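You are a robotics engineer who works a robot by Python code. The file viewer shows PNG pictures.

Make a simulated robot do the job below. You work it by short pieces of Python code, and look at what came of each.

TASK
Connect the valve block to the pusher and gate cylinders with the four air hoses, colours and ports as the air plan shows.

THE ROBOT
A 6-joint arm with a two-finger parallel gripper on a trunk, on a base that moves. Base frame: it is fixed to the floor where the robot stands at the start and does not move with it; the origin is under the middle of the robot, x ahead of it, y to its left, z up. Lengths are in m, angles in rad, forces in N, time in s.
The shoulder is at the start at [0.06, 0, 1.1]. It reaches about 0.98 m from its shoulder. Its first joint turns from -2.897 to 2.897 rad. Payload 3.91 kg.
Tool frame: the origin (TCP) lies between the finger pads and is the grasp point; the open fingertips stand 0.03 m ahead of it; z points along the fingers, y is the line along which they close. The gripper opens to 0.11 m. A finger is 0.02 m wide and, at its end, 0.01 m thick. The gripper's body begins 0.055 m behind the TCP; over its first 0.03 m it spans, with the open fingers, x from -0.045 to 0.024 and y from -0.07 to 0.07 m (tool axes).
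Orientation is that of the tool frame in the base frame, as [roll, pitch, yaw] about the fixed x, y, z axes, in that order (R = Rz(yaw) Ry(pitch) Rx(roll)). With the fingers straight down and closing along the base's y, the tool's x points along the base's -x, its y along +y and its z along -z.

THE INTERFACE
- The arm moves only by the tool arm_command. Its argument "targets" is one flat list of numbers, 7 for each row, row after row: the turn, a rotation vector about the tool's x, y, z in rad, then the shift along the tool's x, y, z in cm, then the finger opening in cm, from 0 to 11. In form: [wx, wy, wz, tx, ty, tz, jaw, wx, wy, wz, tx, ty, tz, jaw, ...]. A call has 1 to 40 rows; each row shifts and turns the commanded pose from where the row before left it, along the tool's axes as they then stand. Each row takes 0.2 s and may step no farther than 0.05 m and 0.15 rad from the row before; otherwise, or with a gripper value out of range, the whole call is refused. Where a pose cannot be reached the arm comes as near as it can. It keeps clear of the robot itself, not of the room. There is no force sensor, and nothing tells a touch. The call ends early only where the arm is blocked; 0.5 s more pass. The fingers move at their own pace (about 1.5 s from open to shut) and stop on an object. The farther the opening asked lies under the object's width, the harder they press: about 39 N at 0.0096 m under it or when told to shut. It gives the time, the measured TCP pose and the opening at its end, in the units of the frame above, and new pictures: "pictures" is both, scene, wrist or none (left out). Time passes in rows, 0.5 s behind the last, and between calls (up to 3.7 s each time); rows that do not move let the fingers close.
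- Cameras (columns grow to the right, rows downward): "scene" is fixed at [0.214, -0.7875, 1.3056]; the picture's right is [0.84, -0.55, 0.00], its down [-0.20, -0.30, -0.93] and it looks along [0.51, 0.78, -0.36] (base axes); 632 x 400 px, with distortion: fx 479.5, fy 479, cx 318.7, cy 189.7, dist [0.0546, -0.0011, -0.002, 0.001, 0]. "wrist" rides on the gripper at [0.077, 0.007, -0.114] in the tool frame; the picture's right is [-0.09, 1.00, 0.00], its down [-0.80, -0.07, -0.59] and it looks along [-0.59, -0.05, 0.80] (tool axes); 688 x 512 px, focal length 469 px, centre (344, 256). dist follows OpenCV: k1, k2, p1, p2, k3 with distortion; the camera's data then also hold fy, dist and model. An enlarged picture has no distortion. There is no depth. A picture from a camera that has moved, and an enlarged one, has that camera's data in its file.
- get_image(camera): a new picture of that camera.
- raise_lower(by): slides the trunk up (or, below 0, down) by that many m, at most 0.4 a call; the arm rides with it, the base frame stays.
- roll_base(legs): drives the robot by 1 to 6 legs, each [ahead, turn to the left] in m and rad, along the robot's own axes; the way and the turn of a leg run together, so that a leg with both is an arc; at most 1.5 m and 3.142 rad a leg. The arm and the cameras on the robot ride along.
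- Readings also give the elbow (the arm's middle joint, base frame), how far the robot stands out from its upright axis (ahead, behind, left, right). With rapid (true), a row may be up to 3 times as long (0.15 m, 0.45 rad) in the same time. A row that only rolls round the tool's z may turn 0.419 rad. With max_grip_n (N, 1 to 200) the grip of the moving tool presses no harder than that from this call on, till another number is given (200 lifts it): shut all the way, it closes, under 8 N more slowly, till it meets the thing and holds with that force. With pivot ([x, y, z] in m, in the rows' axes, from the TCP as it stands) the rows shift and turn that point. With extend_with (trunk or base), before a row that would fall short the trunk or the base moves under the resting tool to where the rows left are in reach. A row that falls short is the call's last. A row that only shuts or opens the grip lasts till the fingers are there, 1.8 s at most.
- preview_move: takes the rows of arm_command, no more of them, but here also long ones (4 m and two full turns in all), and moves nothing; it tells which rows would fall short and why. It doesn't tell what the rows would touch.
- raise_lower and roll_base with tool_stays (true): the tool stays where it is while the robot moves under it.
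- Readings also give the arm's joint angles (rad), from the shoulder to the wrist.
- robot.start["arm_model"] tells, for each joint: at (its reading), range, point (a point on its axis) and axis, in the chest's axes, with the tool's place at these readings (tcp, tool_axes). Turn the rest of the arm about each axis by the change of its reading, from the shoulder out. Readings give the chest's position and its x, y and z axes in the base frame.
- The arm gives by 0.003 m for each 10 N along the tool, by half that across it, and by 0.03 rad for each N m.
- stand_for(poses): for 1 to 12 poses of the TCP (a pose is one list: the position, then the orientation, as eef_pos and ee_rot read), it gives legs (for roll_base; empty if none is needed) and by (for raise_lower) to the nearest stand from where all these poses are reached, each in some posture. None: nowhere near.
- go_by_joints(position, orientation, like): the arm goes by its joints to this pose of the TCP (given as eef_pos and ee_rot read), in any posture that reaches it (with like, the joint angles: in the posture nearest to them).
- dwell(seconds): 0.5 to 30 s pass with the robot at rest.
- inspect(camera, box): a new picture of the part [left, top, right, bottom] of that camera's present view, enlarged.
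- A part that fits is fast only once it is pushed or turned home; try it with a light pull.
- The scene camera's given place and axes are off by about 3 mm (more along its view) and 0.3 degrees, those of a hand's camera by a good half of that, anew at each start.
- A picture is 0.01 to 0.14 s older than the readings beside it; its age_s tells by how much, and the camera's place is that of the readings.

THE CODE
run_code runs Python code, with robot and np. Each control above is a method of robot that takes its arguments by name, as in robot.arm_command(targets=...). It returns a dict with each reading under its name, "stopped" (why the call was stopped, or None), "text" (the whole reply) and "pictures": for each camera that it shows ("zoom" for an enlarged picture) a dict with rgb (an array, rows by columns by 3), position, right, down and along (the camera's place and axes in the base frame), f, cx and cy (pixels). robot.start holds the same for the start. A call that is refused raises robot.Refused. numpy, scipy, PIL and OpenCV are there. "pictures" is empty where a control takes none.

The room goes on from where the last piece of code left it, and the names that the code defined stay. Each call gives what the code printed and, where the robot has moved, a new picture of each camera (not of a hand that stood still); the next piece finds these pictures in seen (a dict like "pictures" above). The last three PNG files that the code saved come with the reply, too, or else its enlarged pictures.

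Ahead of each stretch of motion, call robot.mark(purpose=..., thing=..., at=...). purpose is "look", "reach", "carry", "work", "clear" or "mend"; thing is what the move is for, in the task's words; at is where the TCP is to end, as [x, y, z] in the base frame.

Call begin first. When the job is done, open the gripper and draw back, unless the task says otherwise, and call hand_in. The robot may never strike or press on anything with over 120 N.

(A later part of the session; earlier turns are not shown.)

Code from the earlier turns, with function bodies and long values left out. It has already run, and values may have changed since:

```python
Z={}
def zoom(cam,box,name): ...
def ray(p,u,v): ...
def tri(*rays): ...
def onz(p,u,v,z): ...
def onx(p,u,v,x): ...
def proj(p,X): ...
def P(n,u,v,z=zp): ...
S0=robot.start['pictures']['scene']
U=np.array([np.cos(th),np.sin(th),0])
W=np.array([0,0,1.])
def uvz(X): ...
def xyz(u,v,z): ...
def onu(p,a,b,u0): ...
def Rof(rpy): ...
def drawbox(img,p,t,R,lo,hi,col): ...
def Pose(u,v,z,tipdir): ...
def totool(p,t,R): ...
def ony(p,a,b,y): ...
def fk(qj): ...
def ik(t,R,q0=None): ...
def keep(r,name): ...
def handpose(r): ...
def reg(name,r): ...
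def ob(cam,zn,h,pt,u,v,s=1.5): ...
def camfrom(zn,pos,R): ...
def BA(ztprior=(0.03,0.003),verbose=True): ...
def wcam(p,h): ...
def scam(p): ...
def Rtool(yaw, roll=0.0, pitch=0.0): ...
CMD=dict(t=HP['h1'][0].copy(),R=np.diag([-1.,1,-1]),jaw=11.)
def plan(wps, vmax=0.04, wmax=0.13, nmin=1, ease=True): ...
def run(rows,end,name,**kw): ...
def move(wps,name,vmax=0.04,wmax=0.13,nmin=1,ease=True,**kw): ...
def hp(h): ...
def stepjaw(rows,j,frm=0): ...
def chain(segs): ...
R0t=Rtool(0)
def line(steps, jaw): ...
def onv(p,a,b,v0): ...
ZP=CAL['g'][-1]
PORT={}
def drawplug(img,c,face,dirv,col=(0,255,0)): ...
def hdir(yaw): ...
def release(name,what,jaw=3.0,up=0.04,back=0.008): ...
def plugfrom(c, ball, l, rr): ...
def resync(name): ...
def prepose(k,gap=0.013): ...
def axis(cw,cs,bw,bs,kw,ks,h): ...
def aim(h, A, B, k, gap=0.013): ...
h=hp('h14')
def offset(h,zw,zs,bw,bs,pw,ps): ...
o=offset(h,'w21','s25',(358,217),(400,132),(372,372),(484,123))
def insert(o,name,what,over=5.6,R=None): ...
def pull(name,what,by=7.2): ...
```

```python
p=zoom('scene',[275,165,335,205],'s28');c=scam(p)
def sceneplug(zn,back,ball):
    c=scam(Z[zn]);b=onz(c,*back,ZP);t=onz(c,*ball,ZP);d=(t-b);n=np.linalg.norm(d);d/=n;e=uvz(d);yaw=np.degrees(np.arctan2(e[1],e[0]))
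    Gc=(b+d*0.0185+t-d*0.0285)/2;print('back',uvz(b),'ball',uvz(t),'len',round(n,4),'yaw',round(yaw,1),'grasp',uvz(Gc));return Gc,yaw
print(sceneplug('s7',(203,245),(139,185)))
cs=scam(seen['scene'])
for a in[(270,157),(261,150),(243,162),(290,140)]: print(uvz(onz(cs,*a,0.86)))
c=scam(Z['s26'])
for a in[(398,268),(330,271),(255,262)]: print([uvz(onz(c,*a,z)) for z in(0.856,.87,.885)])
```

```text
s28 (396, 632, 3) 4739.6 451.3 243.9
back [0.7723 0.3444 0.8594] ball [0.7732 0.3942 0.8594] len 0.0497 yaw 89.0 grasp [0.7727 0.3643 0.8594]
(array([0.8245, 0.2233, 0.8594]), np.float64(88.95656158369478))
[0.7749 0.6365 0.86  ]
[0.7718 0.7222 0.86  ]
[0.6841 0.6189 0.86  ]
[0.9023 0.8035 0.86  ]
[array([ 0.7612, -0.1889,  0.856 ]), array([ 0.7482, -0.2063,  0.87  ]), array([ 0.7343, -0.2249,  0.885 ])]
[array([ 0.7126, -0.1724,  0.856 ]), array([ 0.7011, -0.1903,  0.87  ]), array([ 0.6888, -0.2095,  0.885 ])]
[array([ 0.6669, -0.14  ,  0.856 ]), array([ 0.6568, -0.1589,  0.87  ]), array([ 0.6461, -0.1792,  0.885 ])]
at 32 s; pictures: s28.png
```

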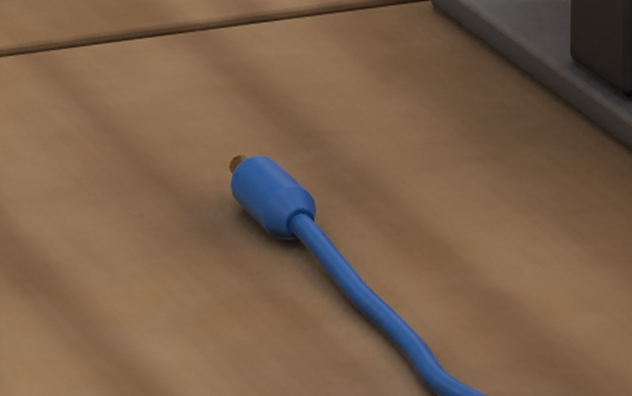

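```python
Gc,yaw=sceneplug('s28',(302,224),(238,164))
ZG=0.8807
r=release('h17','orange hose plug in valve port 1B')
def hover(Gc,yaw,name,what,via=[],hz=0.04,jaw=3.0,vmax=.045):
    R_=Rtool(yaw);G=np.array([Gc[0],Gc[1],ZG])
    rows,end=chain([(via+[(G+W*hz,R_)],jaw,dict(vmax=vmax))])
    robot.mark(purpose='reach',thing=what,at=[float(x) for x in G])
    r=run(rows,end,name);zoom('wrist',[265,90,440,220],name+'z');return r
g=uvz(Gc)
r=hover(Gc,yaw,'h18','left plug of the inner blue hose',via=[(xyz(g[0]+.01,g[1]-.04,.965),Rtool(yaw-10))])
```

```text
back [0.7726 0.3451 0.8594] ball [0.7735 0.3948 0.8594] len 0.0498 yaw 88.9 grasp [0.7729 0.3649 0.8594]
h17 rows 3 t 33.5 stopped None open 0.0297 
  cmd [0.8617 0.1052 0.9717] eef-cmd [ 0.0801 -0.5677  0.8652] fk-cmd [ 1.1967 -0.5752  0.5802] dR [-0.0026  0.0033  0.0004] trunk [0.213, -0.0005, 1.1009]
h18 rows 15 t 37.0 stopped None open 0.0297 
  cmd [0.7729 0.3649 0.9207] eef-cmd [-0.8796  0.8243  0.6   ] fk-cmd [-0.6991 -0.3456  1.2297] dR [-0.0006  0.002  -0.0063] trunk [0.2131, -0.0005, 1.101]
h18z (512, 688, 3) 1844.2 310.6 653.1
at 37 s; pictures: scene, wrist, h18z.png
```

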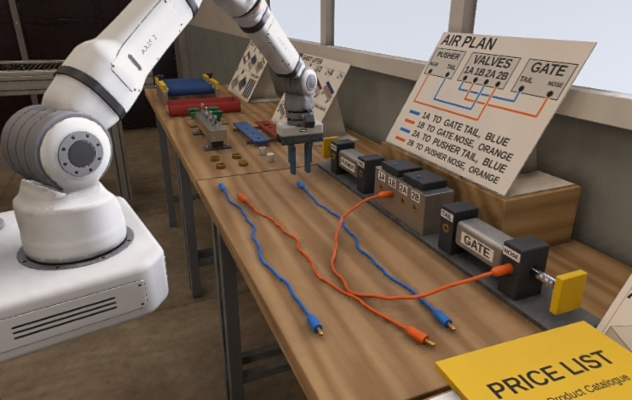

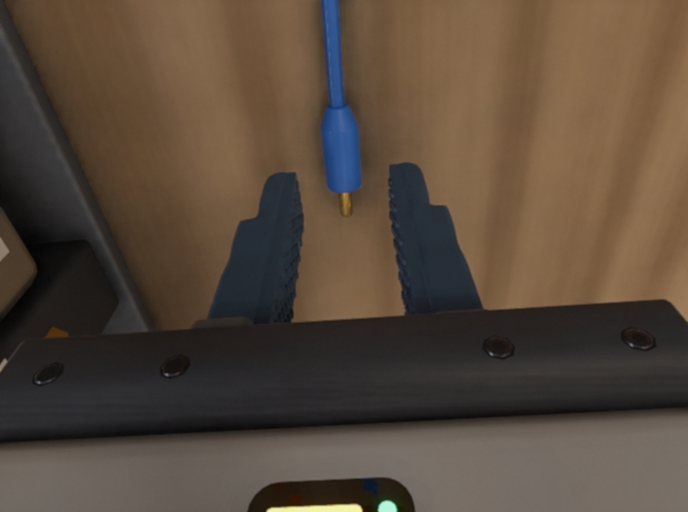

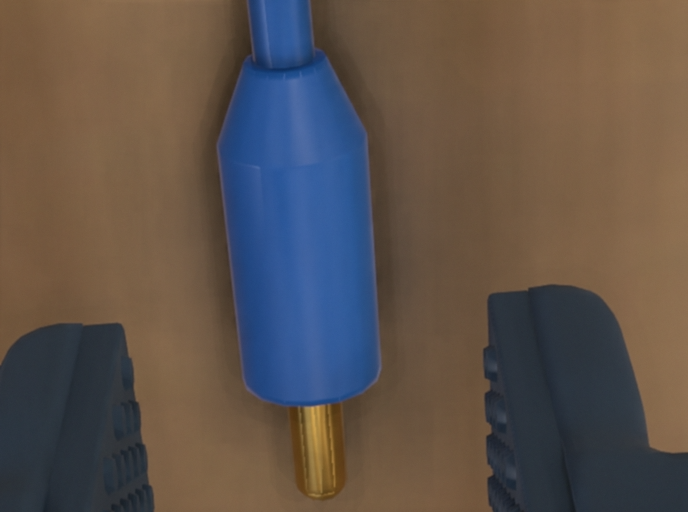

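```python
Gc,yaw=plugfrom(wcam(Z['h18z'],hp('h18')),(320,473),(218,146),(367,134))
def grasp(prev,Gc,yaw,name,what,jaw=3.0,z=0.8803):
    resync(prev);G=np.array([Gc[0],Gc[1],z])
    rows,end=chain([([(G,Rtool(yaw))],jaw,dict(nmin=5)),(None,0.,{})])
    robot.mark(purpose='reach',thing=what,at=[float(x) for x in G])
    r=run(rows,end,name);zoom('wrist',[250,145,440,287],name+'z');return r
r=grasp('h18',Gc,yaw,'h19','left plug of the inner blue hose')
zoom('scene',[275,165,335,205],'s29')
```

```text
ball [0.7738 0.3919 0.8594] shoulder [0.773  0.3536 0.8594] len 0.0383 dia 0.0148 yaw 88.7 grasp [0.7732 0.3637 0.8594]
h19 rows 6 t 39.0 stopped None open 0.0136 
  cmd [0.7732 0.3637 0.8803] eef-cmd [ 1.5202 -0.948  -1.2   ] fk-cmd [ 2.4345 -1.5405  1.5561] dR [-0.0016  0.     -0.0013] trunk [0.213, -0.0005, 1.1009]
h19z (512, 688, 3) 1691.4 340.4 400.2
s29 (396, 632, 3) 4739.6 451.3 243.9
at 39 s; pictures: scene, wrist, h19z.png, s29.png
```

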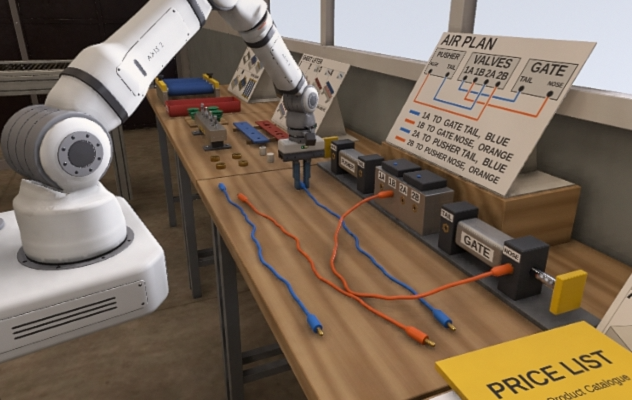

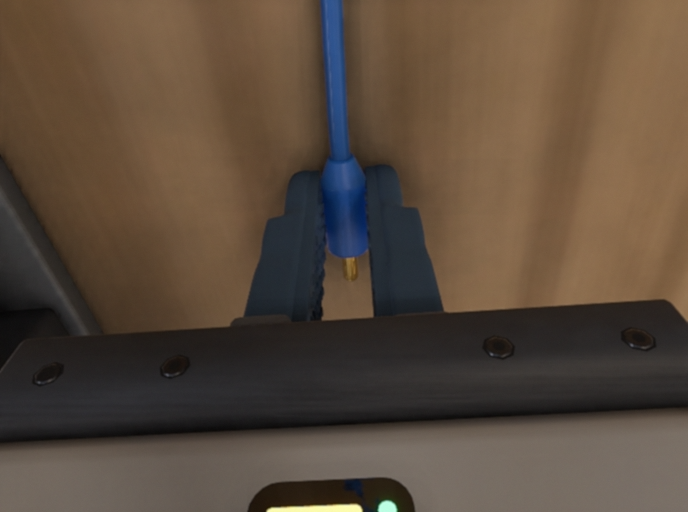

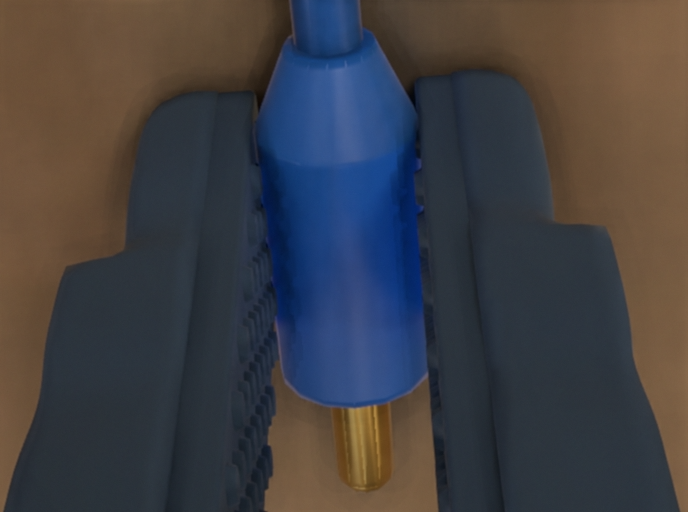

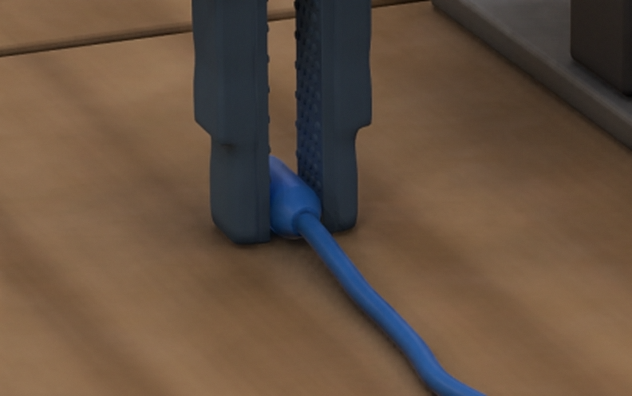

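```python
wps=[(xyz(.776,.385,.905),Rtool(78)),(xyz(.792,.42,.93),Rtool(42)),(xyz(.815,.41,.938),Rtool(5))]
rows,end=chain([(wps,0.,dict(vmax=.025))])
robot.mark(purpose='carry',thing='blue hose plug toward pusher tail port, drawing the hose out from under the orange one',at=[float(x) for x in prepose('PT')])
r=run(rows,end,'h20')
zoom('wrist',[250,145,440,287],'w23')
zoom('scene',[350,230,480,330],'s30')
```

```text
h20 rows 14 t 42.3 stopped None open 0.0136 
  cmd [0.815 0.41  0.938] eef-cmd [ 2.2979 -1.1452 -1.1   ] fk-cmd [ 2.0776 -1.3656  0.5671] dR [ 0.0016 -0.002   0.0007] trunk [0.2131, -0.0004, 1.1009]
w23 (512, 688, 3) 1691.4 340.4 400.2
s30 (396, 632, 3) 1902.3 -63.5 -159.6
at 42 s; pictures: scene, wrist, w23.png, s30.png
```

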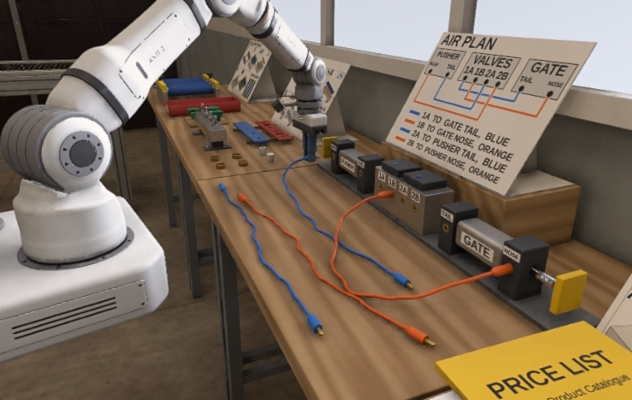

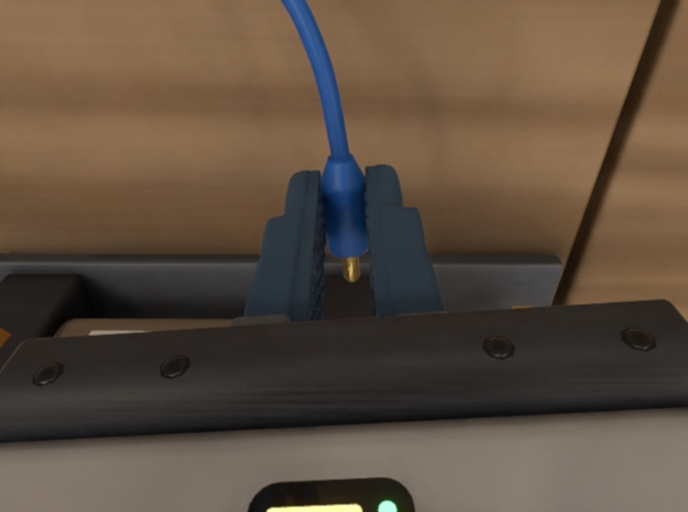

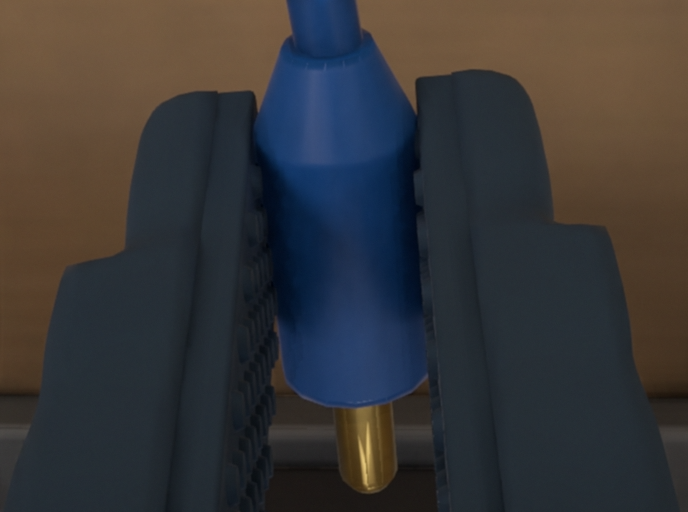

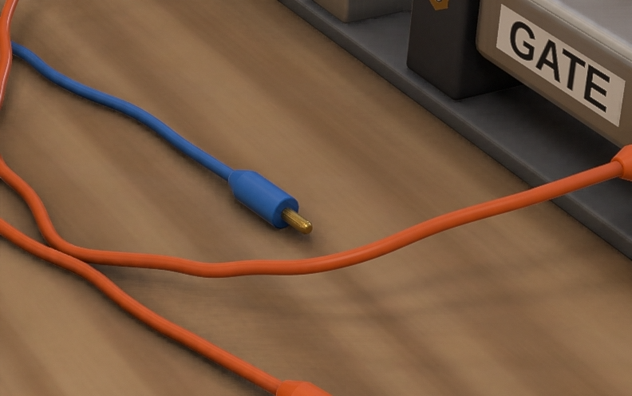

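```python
PORT['PT']=xyz(.8888,.2535,.9119)
def held(zn,h,ball,z=0.021):
    q=totool(wcam(Z[zn],h),*h);a=onz(q,*ball,z);print('ball in tool',a);return a
a=held('w23',hp('h20'),(368,464))
resync('h20')
pre=PORT['PT']-U*0.013-R0t@a
wps=[(xyz(.822,.33,.942),Rtool(0)),(xyz(.832,.265,pre[2]+.001),Rtool(0)),(pre,R0t)]
rows,end=chain([(wps,0.,dict(vmax=.03))])
r=run(rows,end,'h21')
def lookpre(name,k):
    zoom('wrist',[292,235,407,320],name+'a');zoom('wrist',[250,145,440,287],name+'b')
    cs=scam(S0);c=proj(cs,PORT[k]-U*0.03);s=np.linalg.norm(PORT[k]-cs['position']);hw=int(22/s*1.05)
    zoom('scene',[int(c[0])-hw,int(c[1]-hw*.63),int(c[0])+hw,int(c[1]+hw*.63)],name+'c')
lookpre('h21','PT')
```

```text
ball in tool [-0.0296  0.      0.021 ]
h21 rows 7 t 44.2 stopped None open 0.0136 
  cmd [0.8462 0.2535 0.9329] eef-cmd [-0.4201  0.693   0.5   ] fk-cmd [-0.7909 -1.2719  0.9852] dR [ 0.0036  0.005  -0.0056] trunk [0.213, -0.0005, 1.101]
h21a (512, 688, 3) 2806.5 311.1 127.4
h21b (512, 688, 3) 1691.4 340.4 400.2
h21c (396, 632, 3) 7216.5 -139.9 419.3
at 44 s; pictures: scene, wrist, h21a.png, h21b.png, h21c.png
```

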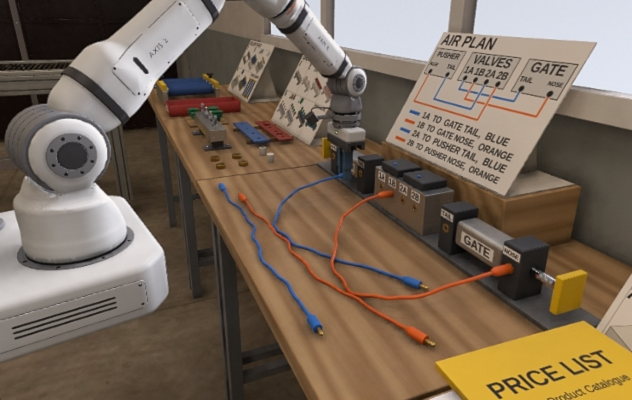

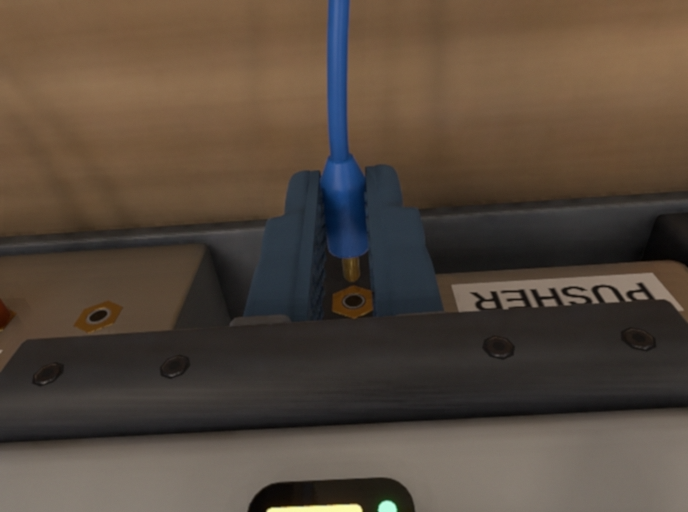

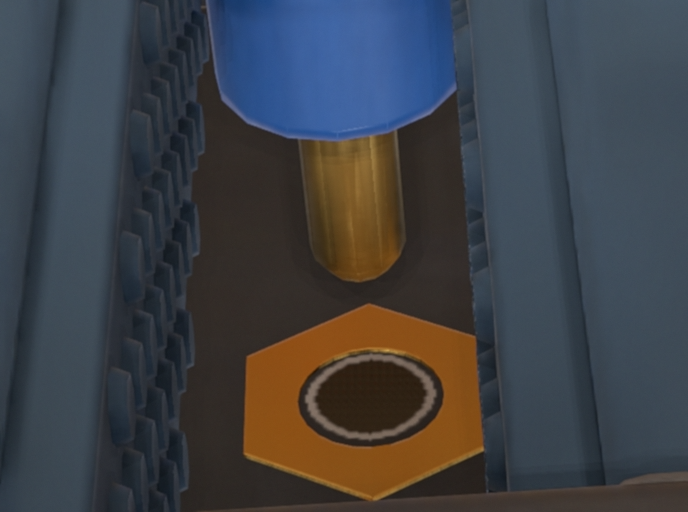

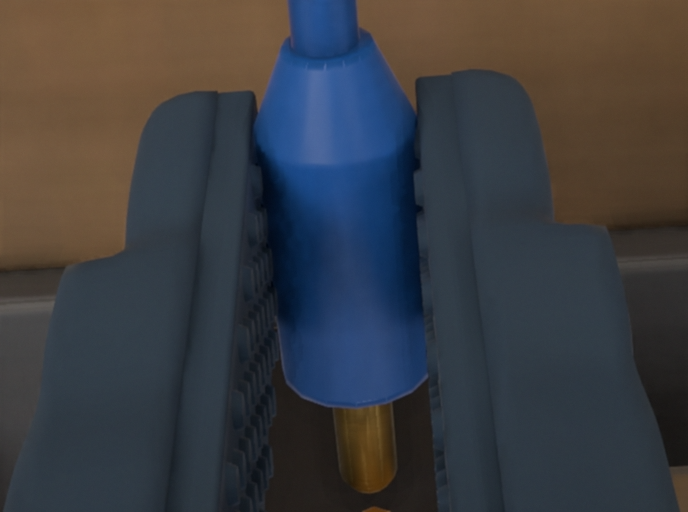

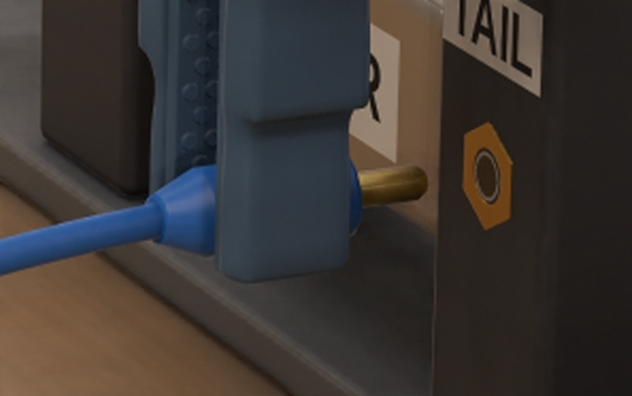

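```python
h=hp('h21');A,B=axis(wcam(Z['h21b'],h),scam(Z['h21c']),(368,464),(411,183),(326,48),(156,218),h)
o=offset(h,'h21a','h21c',(357,234),(411,183),(371,397),(487,176))
if abs(o[1])<2 and abs(o[2])<2 and 9<o[0]<17: r=insert(o,'h22','push blue hose plug into pusher tail port')
```

```text
ball [0.8749 0.2537 0.9125] 0.14 back [0.8284 0.2533 0.9129] 0.28 len 0.0465 pitch -0.5 yaw 0.4
  tool [-0.0294  0.0001  0.0209] [ 0.0171 -0.      0.0207]
ball [0.8749 0.2537 0.9125] 0.16 port [0.889  0.2536 0.9119] 0.15 port-ball mm [14.0905 -0.0667 -0.6584]
h22 rows 7 t 46.0 stopped None open 0.0136 
  cmd [0.8789 0.2534 0.9322] eef-cmd [-7.1047 -0.4009  1.2584] fk-cmd [-5.721  -0.8698  2.4272] dR [ 0.0026  0.01   -0.0026] trunk [0.2112, 0.0002, 1.1008]
[1.0, -0.0002, 0.0013]
h22z (512, 688, 3) 2806.5 311.1 306.9
at 46 s; pictures: scene, wrist, h22z.png
```

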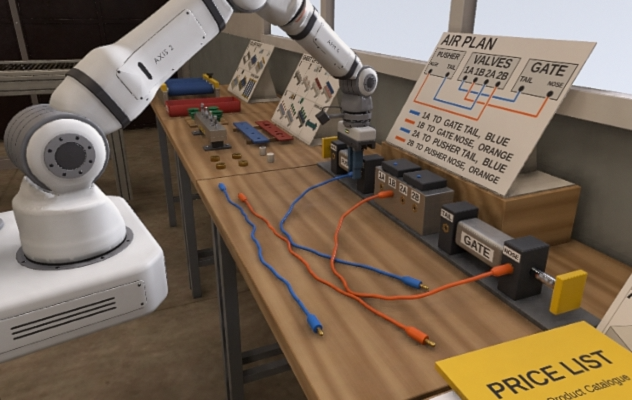

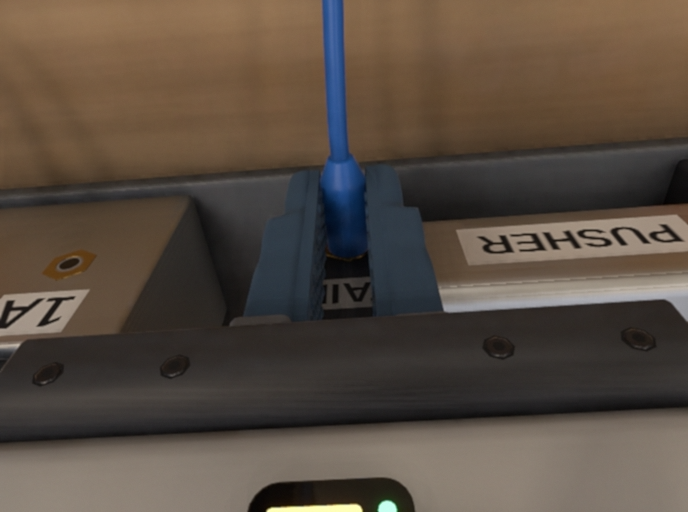

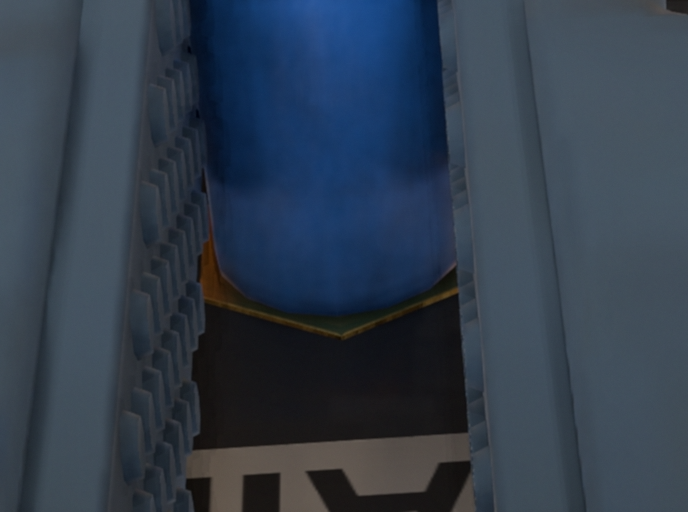

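```python
r=pull('h23','light pull on the plug in pusher tail port',by=7.8)
zoom('scene',[385,260,455,305],'s31')
zoom('scene',[255,190,375,300],'s32')
```

```text
h23 rows 2 t 46.6 stopped None open 0.0136 
  cmd [0.8711 0.2534 0.9322] eef-cmd [ 0.3014 -0.471   0.8584] fk-cmd [ 1.5609  0.1292 -0.0204] dR [-0.0016 -0.007  -0.0016] trunk [0.2139, 0.0007, 1.0996]
[1.0, -0.0002, -0.0007]
h23z (512, 688, 3) 2806.5 311.1 306.9
s31 (396, 632, 3) 4213.0 -569.2 -615.8
s32 (396, 632, 3) 1726.2 329.1 -1.3
at 47 s; pictures: scene, wrist, h23z.png, s31.png, s32.png
```

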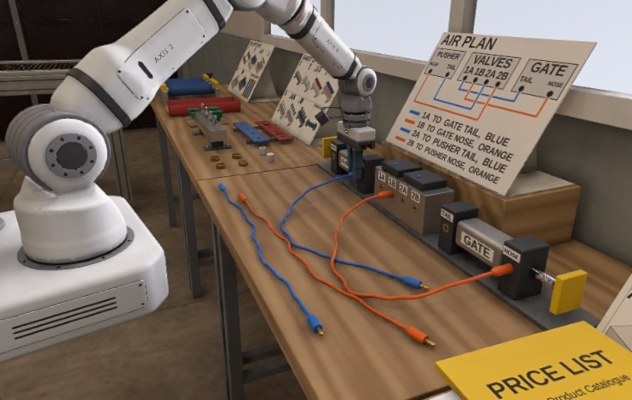

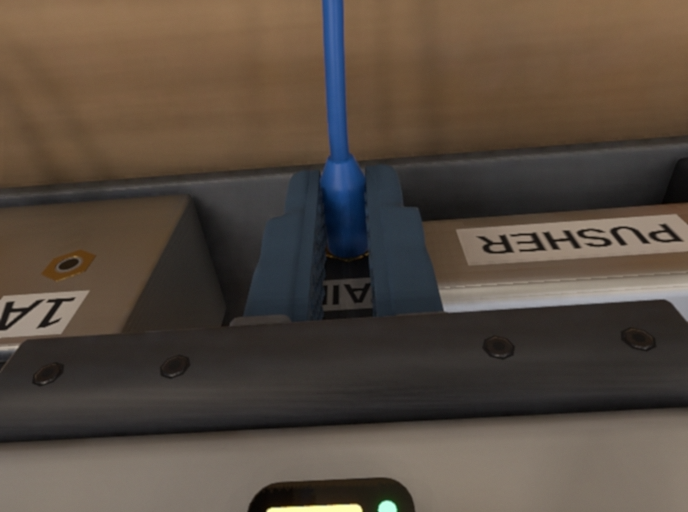

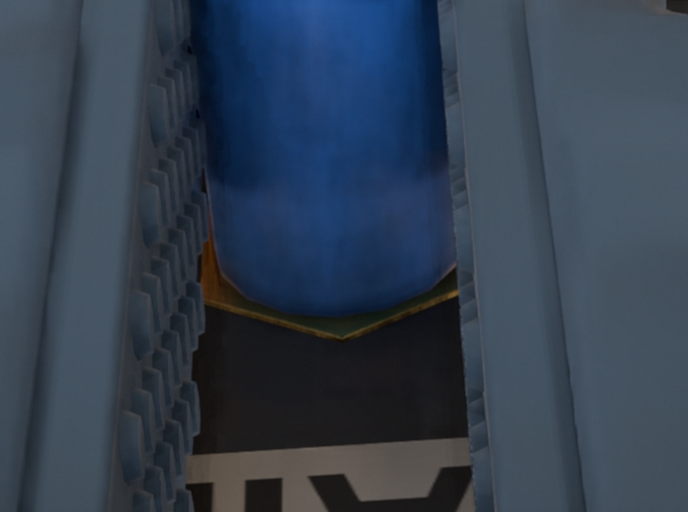

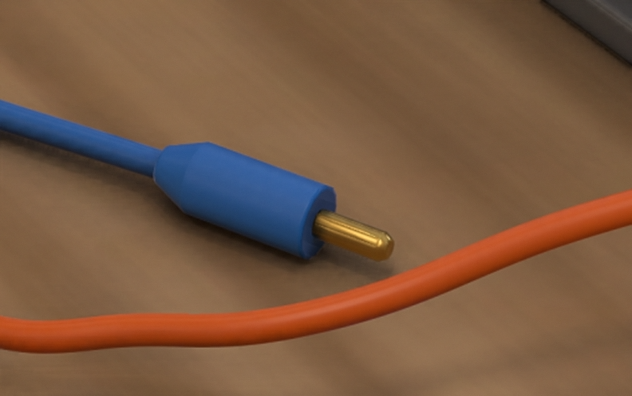

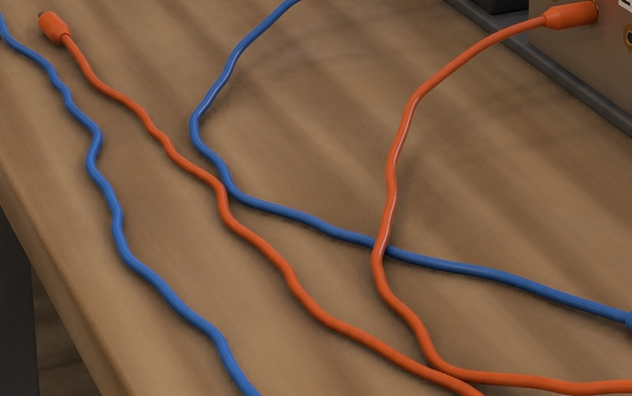

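```python
Gc,yaw=sceneplug('s31',(168,168),(379,246))
r=release('h24','blue hose plug in pusher tail port')
g=uvz(Gc)
r=hover(Gc,yaw,'h25','free plug of the first blue hose',via=[(xyz(g[0]+.015,g[1]+.05,.968),Rtool(yaw+7))])
```

```text
back [ 0.7664 -0.1379  0.8594] ball [ 0.7883 -0.1777  0.8594] len 0.0454 yaw -61.2 grasp [ 0.775  -0.1534  0.8594]
h24 rows 3 t 48.1 stopped None open 0.0304 
  cmd [0.8631 0.2534 0.9722] eef-cmd [-0.1922  0.4549  0.6584] fk-cmd [-0.6216  1.4546 -0.9124] dR [ 0.0006 -0.003  -0.0016] trunk [0.2134, 0.0008, 1.0996]
h25 rows 12 t 51.0 stopped None open 0.0304 
  cmd [ 0.775  -0.1534  0.9207] eef-cmd [-2.1836 -0.1645  1.2   ] fk-cmd [-2.302  -1.3849  0.6829] dR [-0.0016 -0.003  -0.0083] trunk [0.212, -0.0001, 1.0994]
h25z (512, 688, 3) 1844.2 310.6 653.1
at 51 s; pictures: scene, wrist, h25z.png
```

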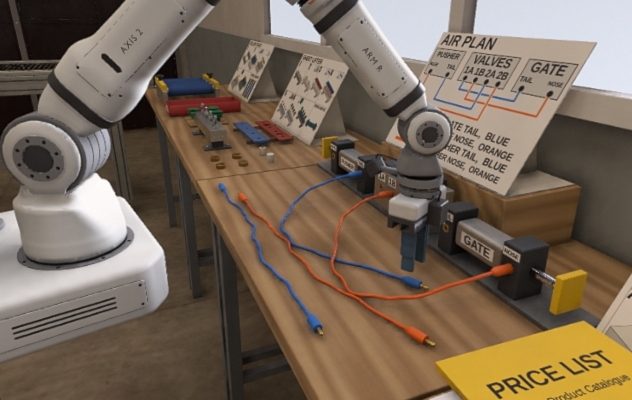

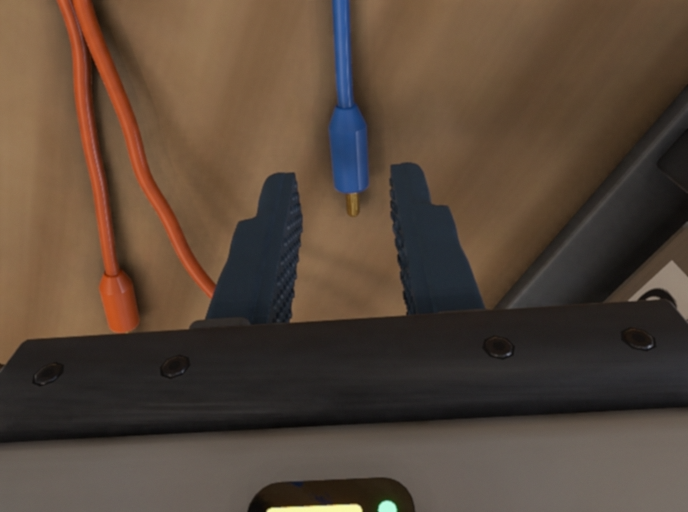

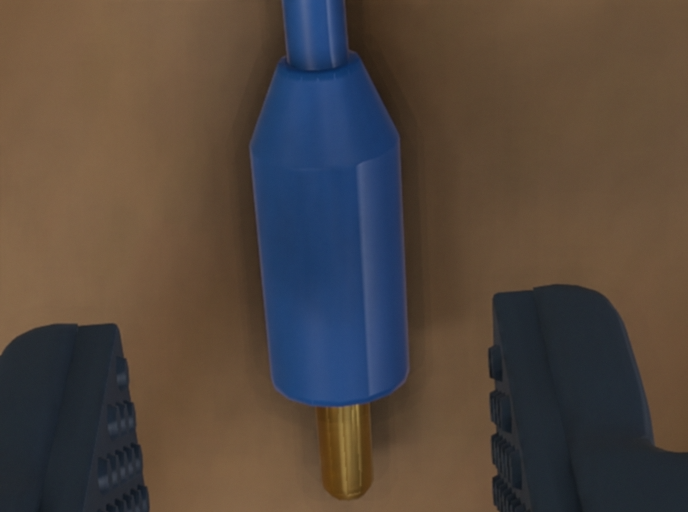

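```python
Gc,yaw=plugfrom(wcam(Z['h25z'],hp('h25')),(347,473),(250,148),(399,137))
r=grasp('h25',Gc,yaw,'h26','free plug of the first blue hose')
```

```text
ball [ 0.7875 -0.177   0.8594] shoulder [ 0.7693 -0.1434  0.8594] len 0.0382 dia 0.0148 yaw -61.6 grasp [ 0.7741 -0.1523  0.8594]
h26 rows 6 t 52.9 stopped None open 0.0135 
  cmd [ 0.7741 -0.1523  0.8803] eef-cmd [ 3.3105  0.3608 -0.2   ] fk-cmd [ 1.191   0.2077 -0.1843] dR [-0.0004 -0.002  -0.0063] trunk [0.212, -0.0002, 1.0993]
h26z (512, 688, 3) 1691.4 340.4 400.2
at 53 s; pictures: scene, wrist, h26z.png
```

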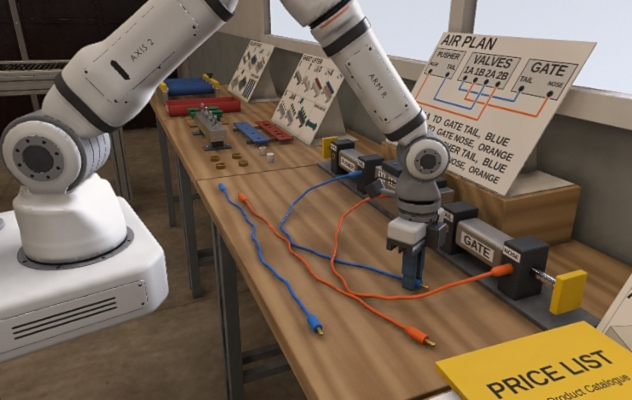

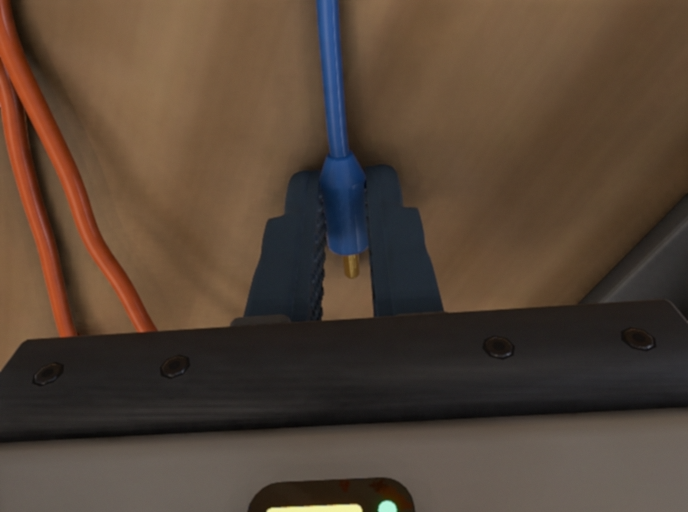

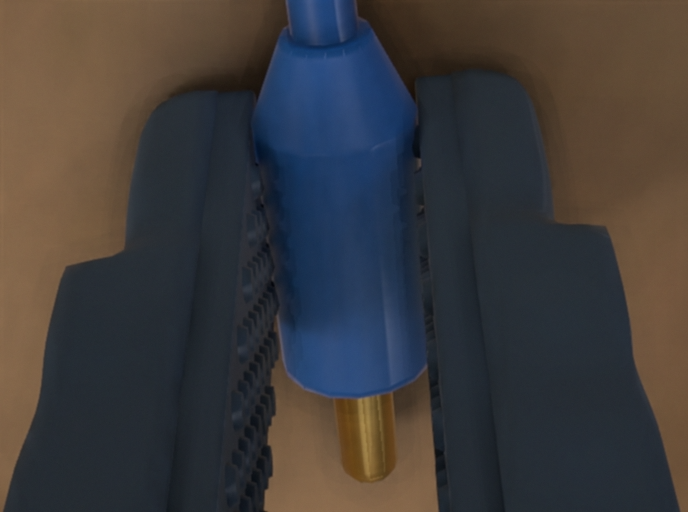

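```python
a=held('h26z',hp('h26'),(369,454))
CMD['t']=CMD['t']+xyz(0.0012,0,0)
pre=PORT['2A']-U*0.013-R0t@a
wps=[(xyz(.785,-.135,.908),Rtool(-50)),(xyz(.815,-.02,.934),Rtool(-16)),(xyz(.832,.052,pre[2]+.001),Rtool(-1)),(pre,R0t)]
rows,end=chain([(wps,0.,dict(vmax=.03))])
robot.mark(purpose='carry',thing='blue hose plug to valve port 2A',at=[float(x) for x in pre])
r=run(rows,end,'h27');lookpre('h27','2A')
```

```text
ball in tool [-0.0283  0.0002  0.021 ]
h27 rows 11 t 55.6 stopped None open 0.0135 
  cmd [0.8472 0.0603 0.9328] eef-cmd [-1.5641 -0.4394 -0.8   ] fk-cmd [-1.5369 -0.5872  0.2946] dR [ 0.0016  0.003  -0.0026] trunk [0.2119, -0.0002, 1.0994]
h27a (512, 688, 3) 2806.5 311.1 127.4
h27b (512, 688, 3) 1691.4 340.4 400.2
h27c (396, 632, 3) 6779.1 -690.4 23.9
at 56 s; pictures: scene, wrist, h27a.png, h27b.png, h27c.png
```

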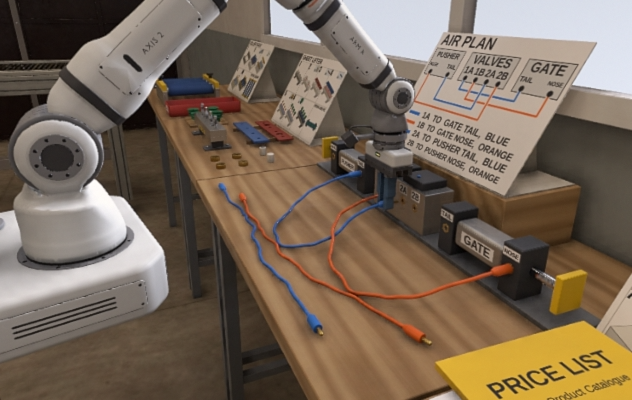

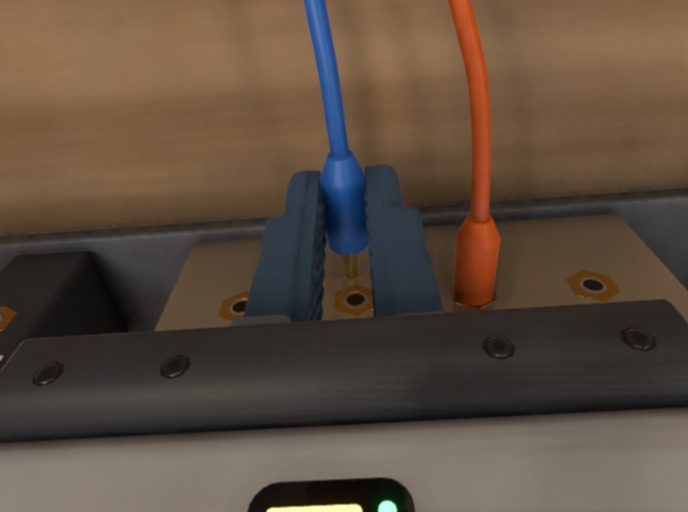

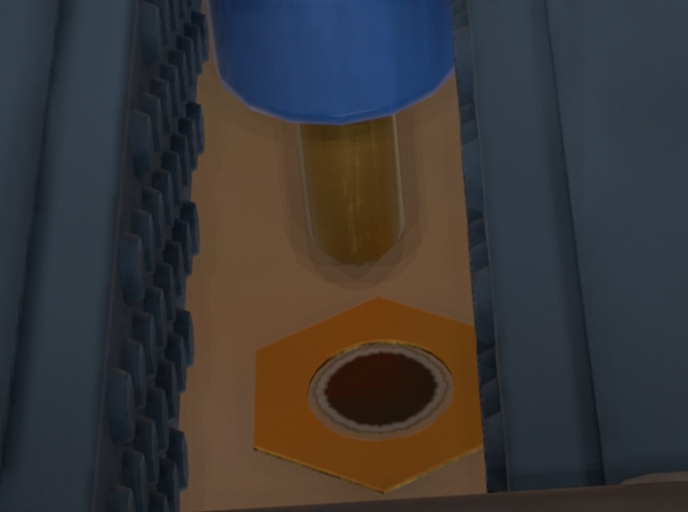

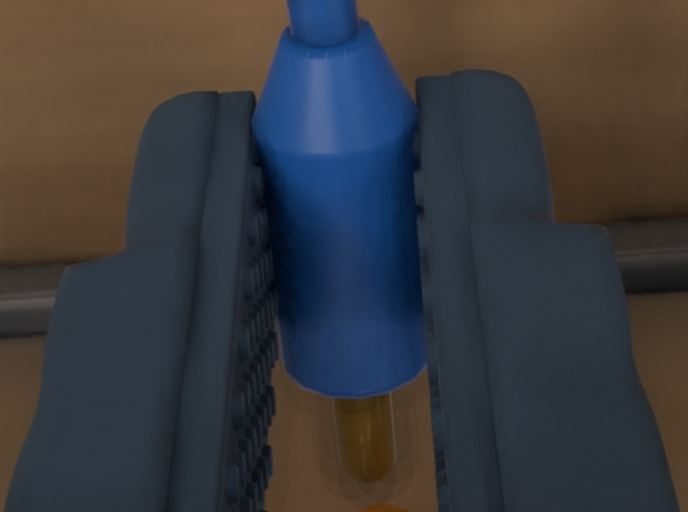

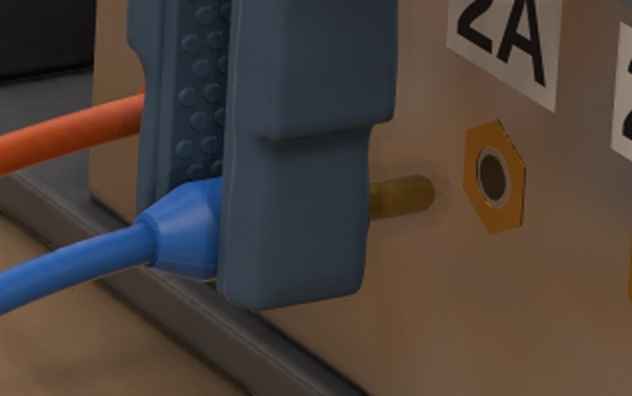

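```python
h=hp('h27');A,B=axis(wcam(Z['h27b'],h),scam(Z['h27c']),(367,454),(417,193),(324,38),(147,241),h)
o=offset(h,'h27a','h27c',(355,218),(417,193),(381,391),(493,177))
if abs(o[1])<2 and abs(o[2])<2 and 9<o[0]<17: r=insert(o,'h28','push blue hose plug into valve port 2A')
```

```text
ball [0.8741 0.0598 0.9117] 0.46 back [0.8277 0.0595 0.9118] 0.02 len 0.0464 pitch -0.2 yaw 0.3
  tool [-0.0286 -0.0001  0.0206] [ 0.0178 -0.0002  0.0206]
ball [0.8742 0.0597 0.9117] 0.42 port [0.8881 0.0604 0.9119] 0.28 port-ball mm [13.9832  0.6871  0.183 ]
h28 rows 7 t 57.3 stopped None open 0.0135 
  cmd [0.8798 0.0609 0.933 ] eef-cmd [-6.3853  0.9711 -0.183 ] fk-cmd [-5.7649  1.0549  0.4577] dR [0.0056 0.013  0.0014] trunk [0.2112, 0.0007, 1.0997]
[1.0, -0.0002, 0.002]
h28z (512, 688, 3) 2806.5 311.1 306.9
at 57 s; pictures: scene, wrist, h28z.png
```

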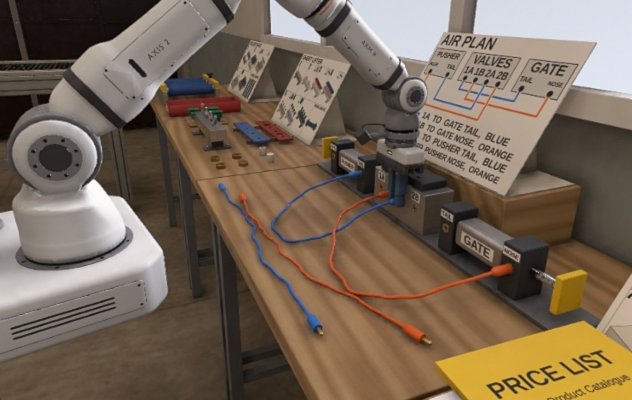

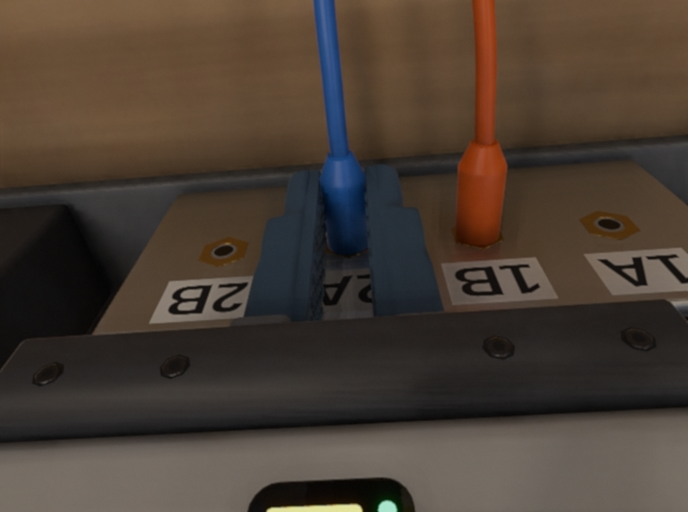

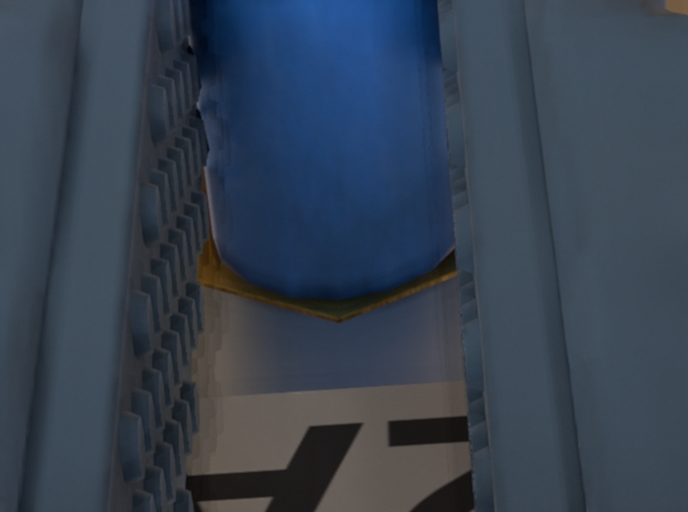

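```python
r=pull('h29','light pull on the plug in valve port 2A',by=7.8)
zoom('scene',[205,175,275,220],'s33')
zoom('scene',[225,190,385,310],'s34')
```

```text
h29 rows 2 t 58.0 stopped None open 0.0135 
  cmd [0.872  0.0609 0.933 ] eef-cmd [ 1.1019  1.017  -0.483 ] fk-cmd [ 0.7481 -0.3569  0.4562] dR [0.0046 0.002  0.0014] trunk [0.2125, -0.0006, 1.1005]
[1.0, -0.0002, -0.0002]
h29z (512, 688, 3) 2806.5 311.1 306.9
s33 (396, 632, 3) 4213.0 1006.2 128.9
s34 (396, 632, 3) 1583.2 361.1 -1.2
at 58 s; pictures: scene, wrist, h29z.png, s33.png, s34.png
```

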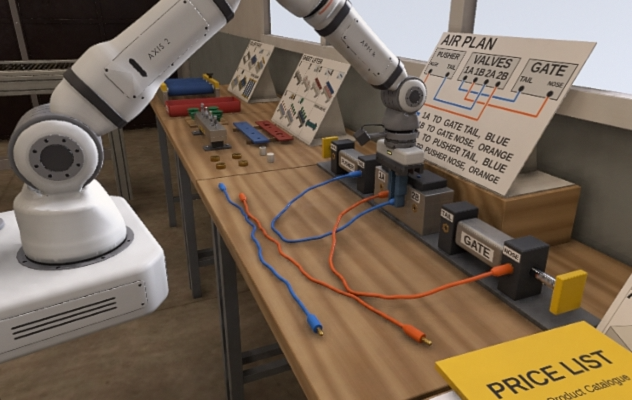

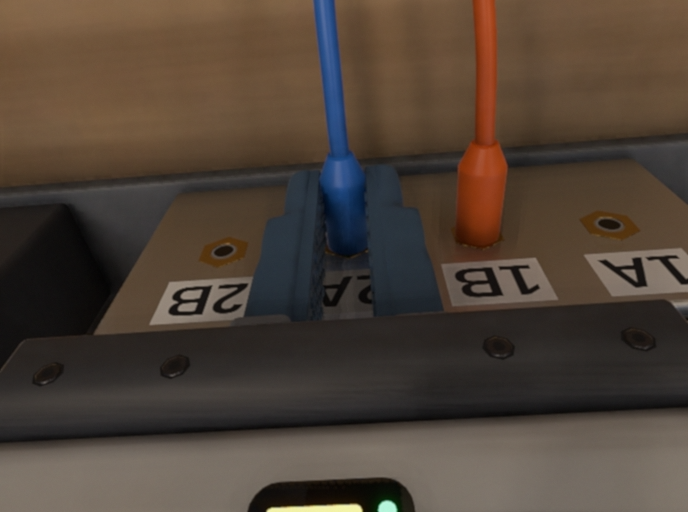

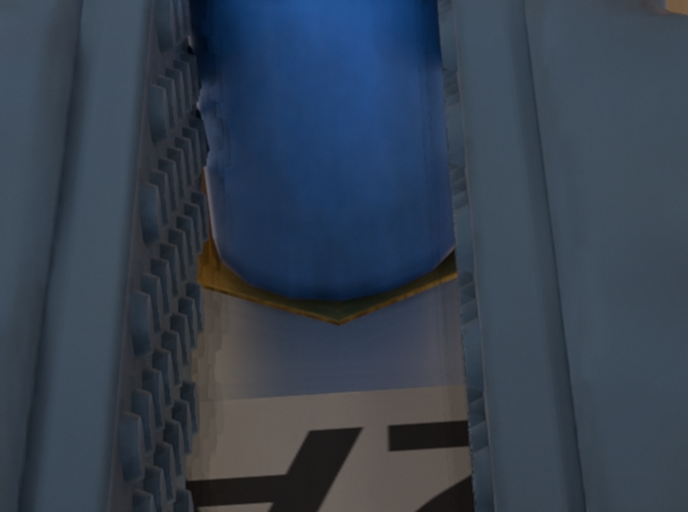

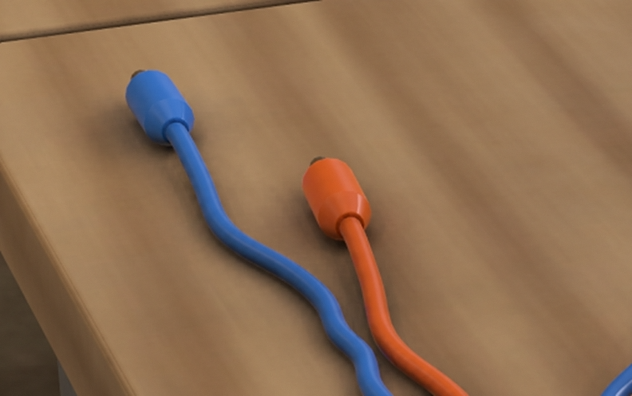

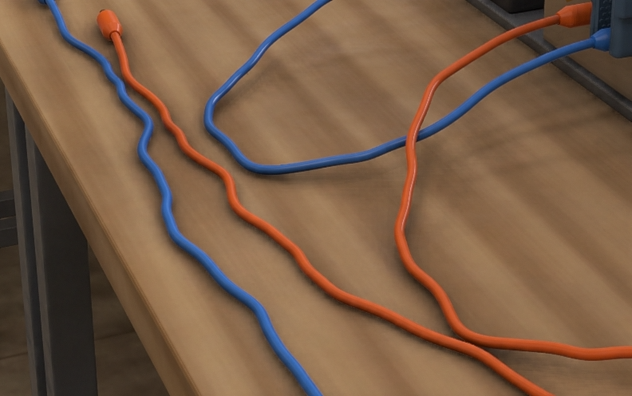

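```python
zoom('scene',[385,312,455,357],'s35')
```

```text
s35 (396, 632, 3) 4228.9 -570.7 -1073.0
at 58 s; pictures: s35.png
```

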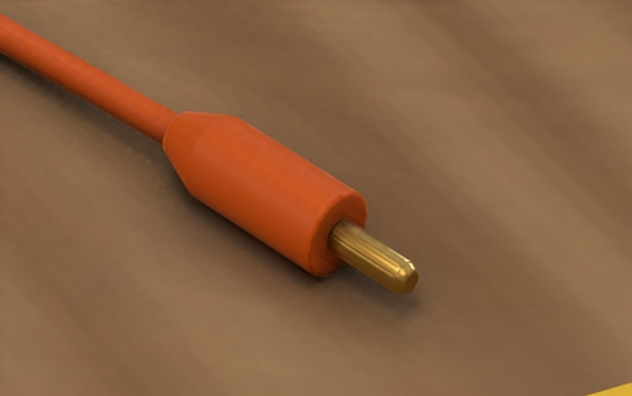

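```python
Gc,yaw=sceneplug('s35',(180,135),(400,274))
c=scam(Z['s9'])
for z in(.87,.9,.93,.96,1.0): print(z,uvz(onz(c,47,274,z)),uvz(onz(c,492,146,z)))
zoom('scene',[400,340,500,400],'s36')
```

```text
back [ 0.6958 -0.2519  0.8594] ball [ 0.7087 -0.2961  0.8594] len 0.046 yaw -73.7 grasp [ 0.7008 -0.2692  0.8594]
0.87 [ 0.6851 -0.3395  0.87  ] [ 0.9357 -0.3496  0.87  ]
0.9 [ 0.6616 -0.3675  0.9   ] [ 0.8948 -0.3769  0.9   ]
0.93 [ 0.6381 -0.3956  0.93  ] [ 0.8539 -0.4043  0.93  ]
0.96 [ 0.6146 -0.4236  0.96  ] [ 0.813  -0.4316  0.96  ]
1.0 [ 0.5833 -0.461   1.    ] [ 0.7585 -0.4681  1.    ]
s36 (396, 632, 3) 3071.5 -514.7 -946.9
at 58 s; pictures: s36.png
```

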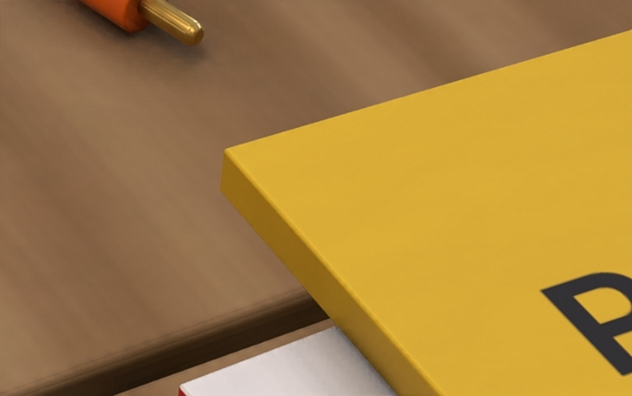

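```python
r=release('h30','blue hose plug in valve port 2A')
g=uvz(Gc)
r=hover(Gc,yaw,'h31','right plug of the second orange hose',via=[(xyz(g[0]+.015,g[1]+.035,.966),Rtool(yaw+7))])
```

```text
h30 rows 3 t 59.7 stopped None open 0.0302 
  cmd [0.864  0.0609 0.973 ] eef-cmd [ 0.1685  1.5599 -0.483 ] fk-cmd [0.2294 0.8388 0.5141] dR [ 0.0046  0.002  -0.0056] trunk [0.2126, -0.0003, 1.1005]
h31 rows 13 t 62.7 stopped None open 0.0302 
  cmd [ 0.7008 -0.2692  0.9207] eef-cmd [ 3.3102 -0.9874  0.4   ] fk-cmd [ 2.8301 -0.3991  1.544 ] dR [-0.0016  0.     -0.0042] trunk [0.2124, -0.0002, 1.1006]
h31z (512, 688, 3) 1844.2 310.6 653.1
at 63 s; pictures: scene, wrist, h31z.png
```

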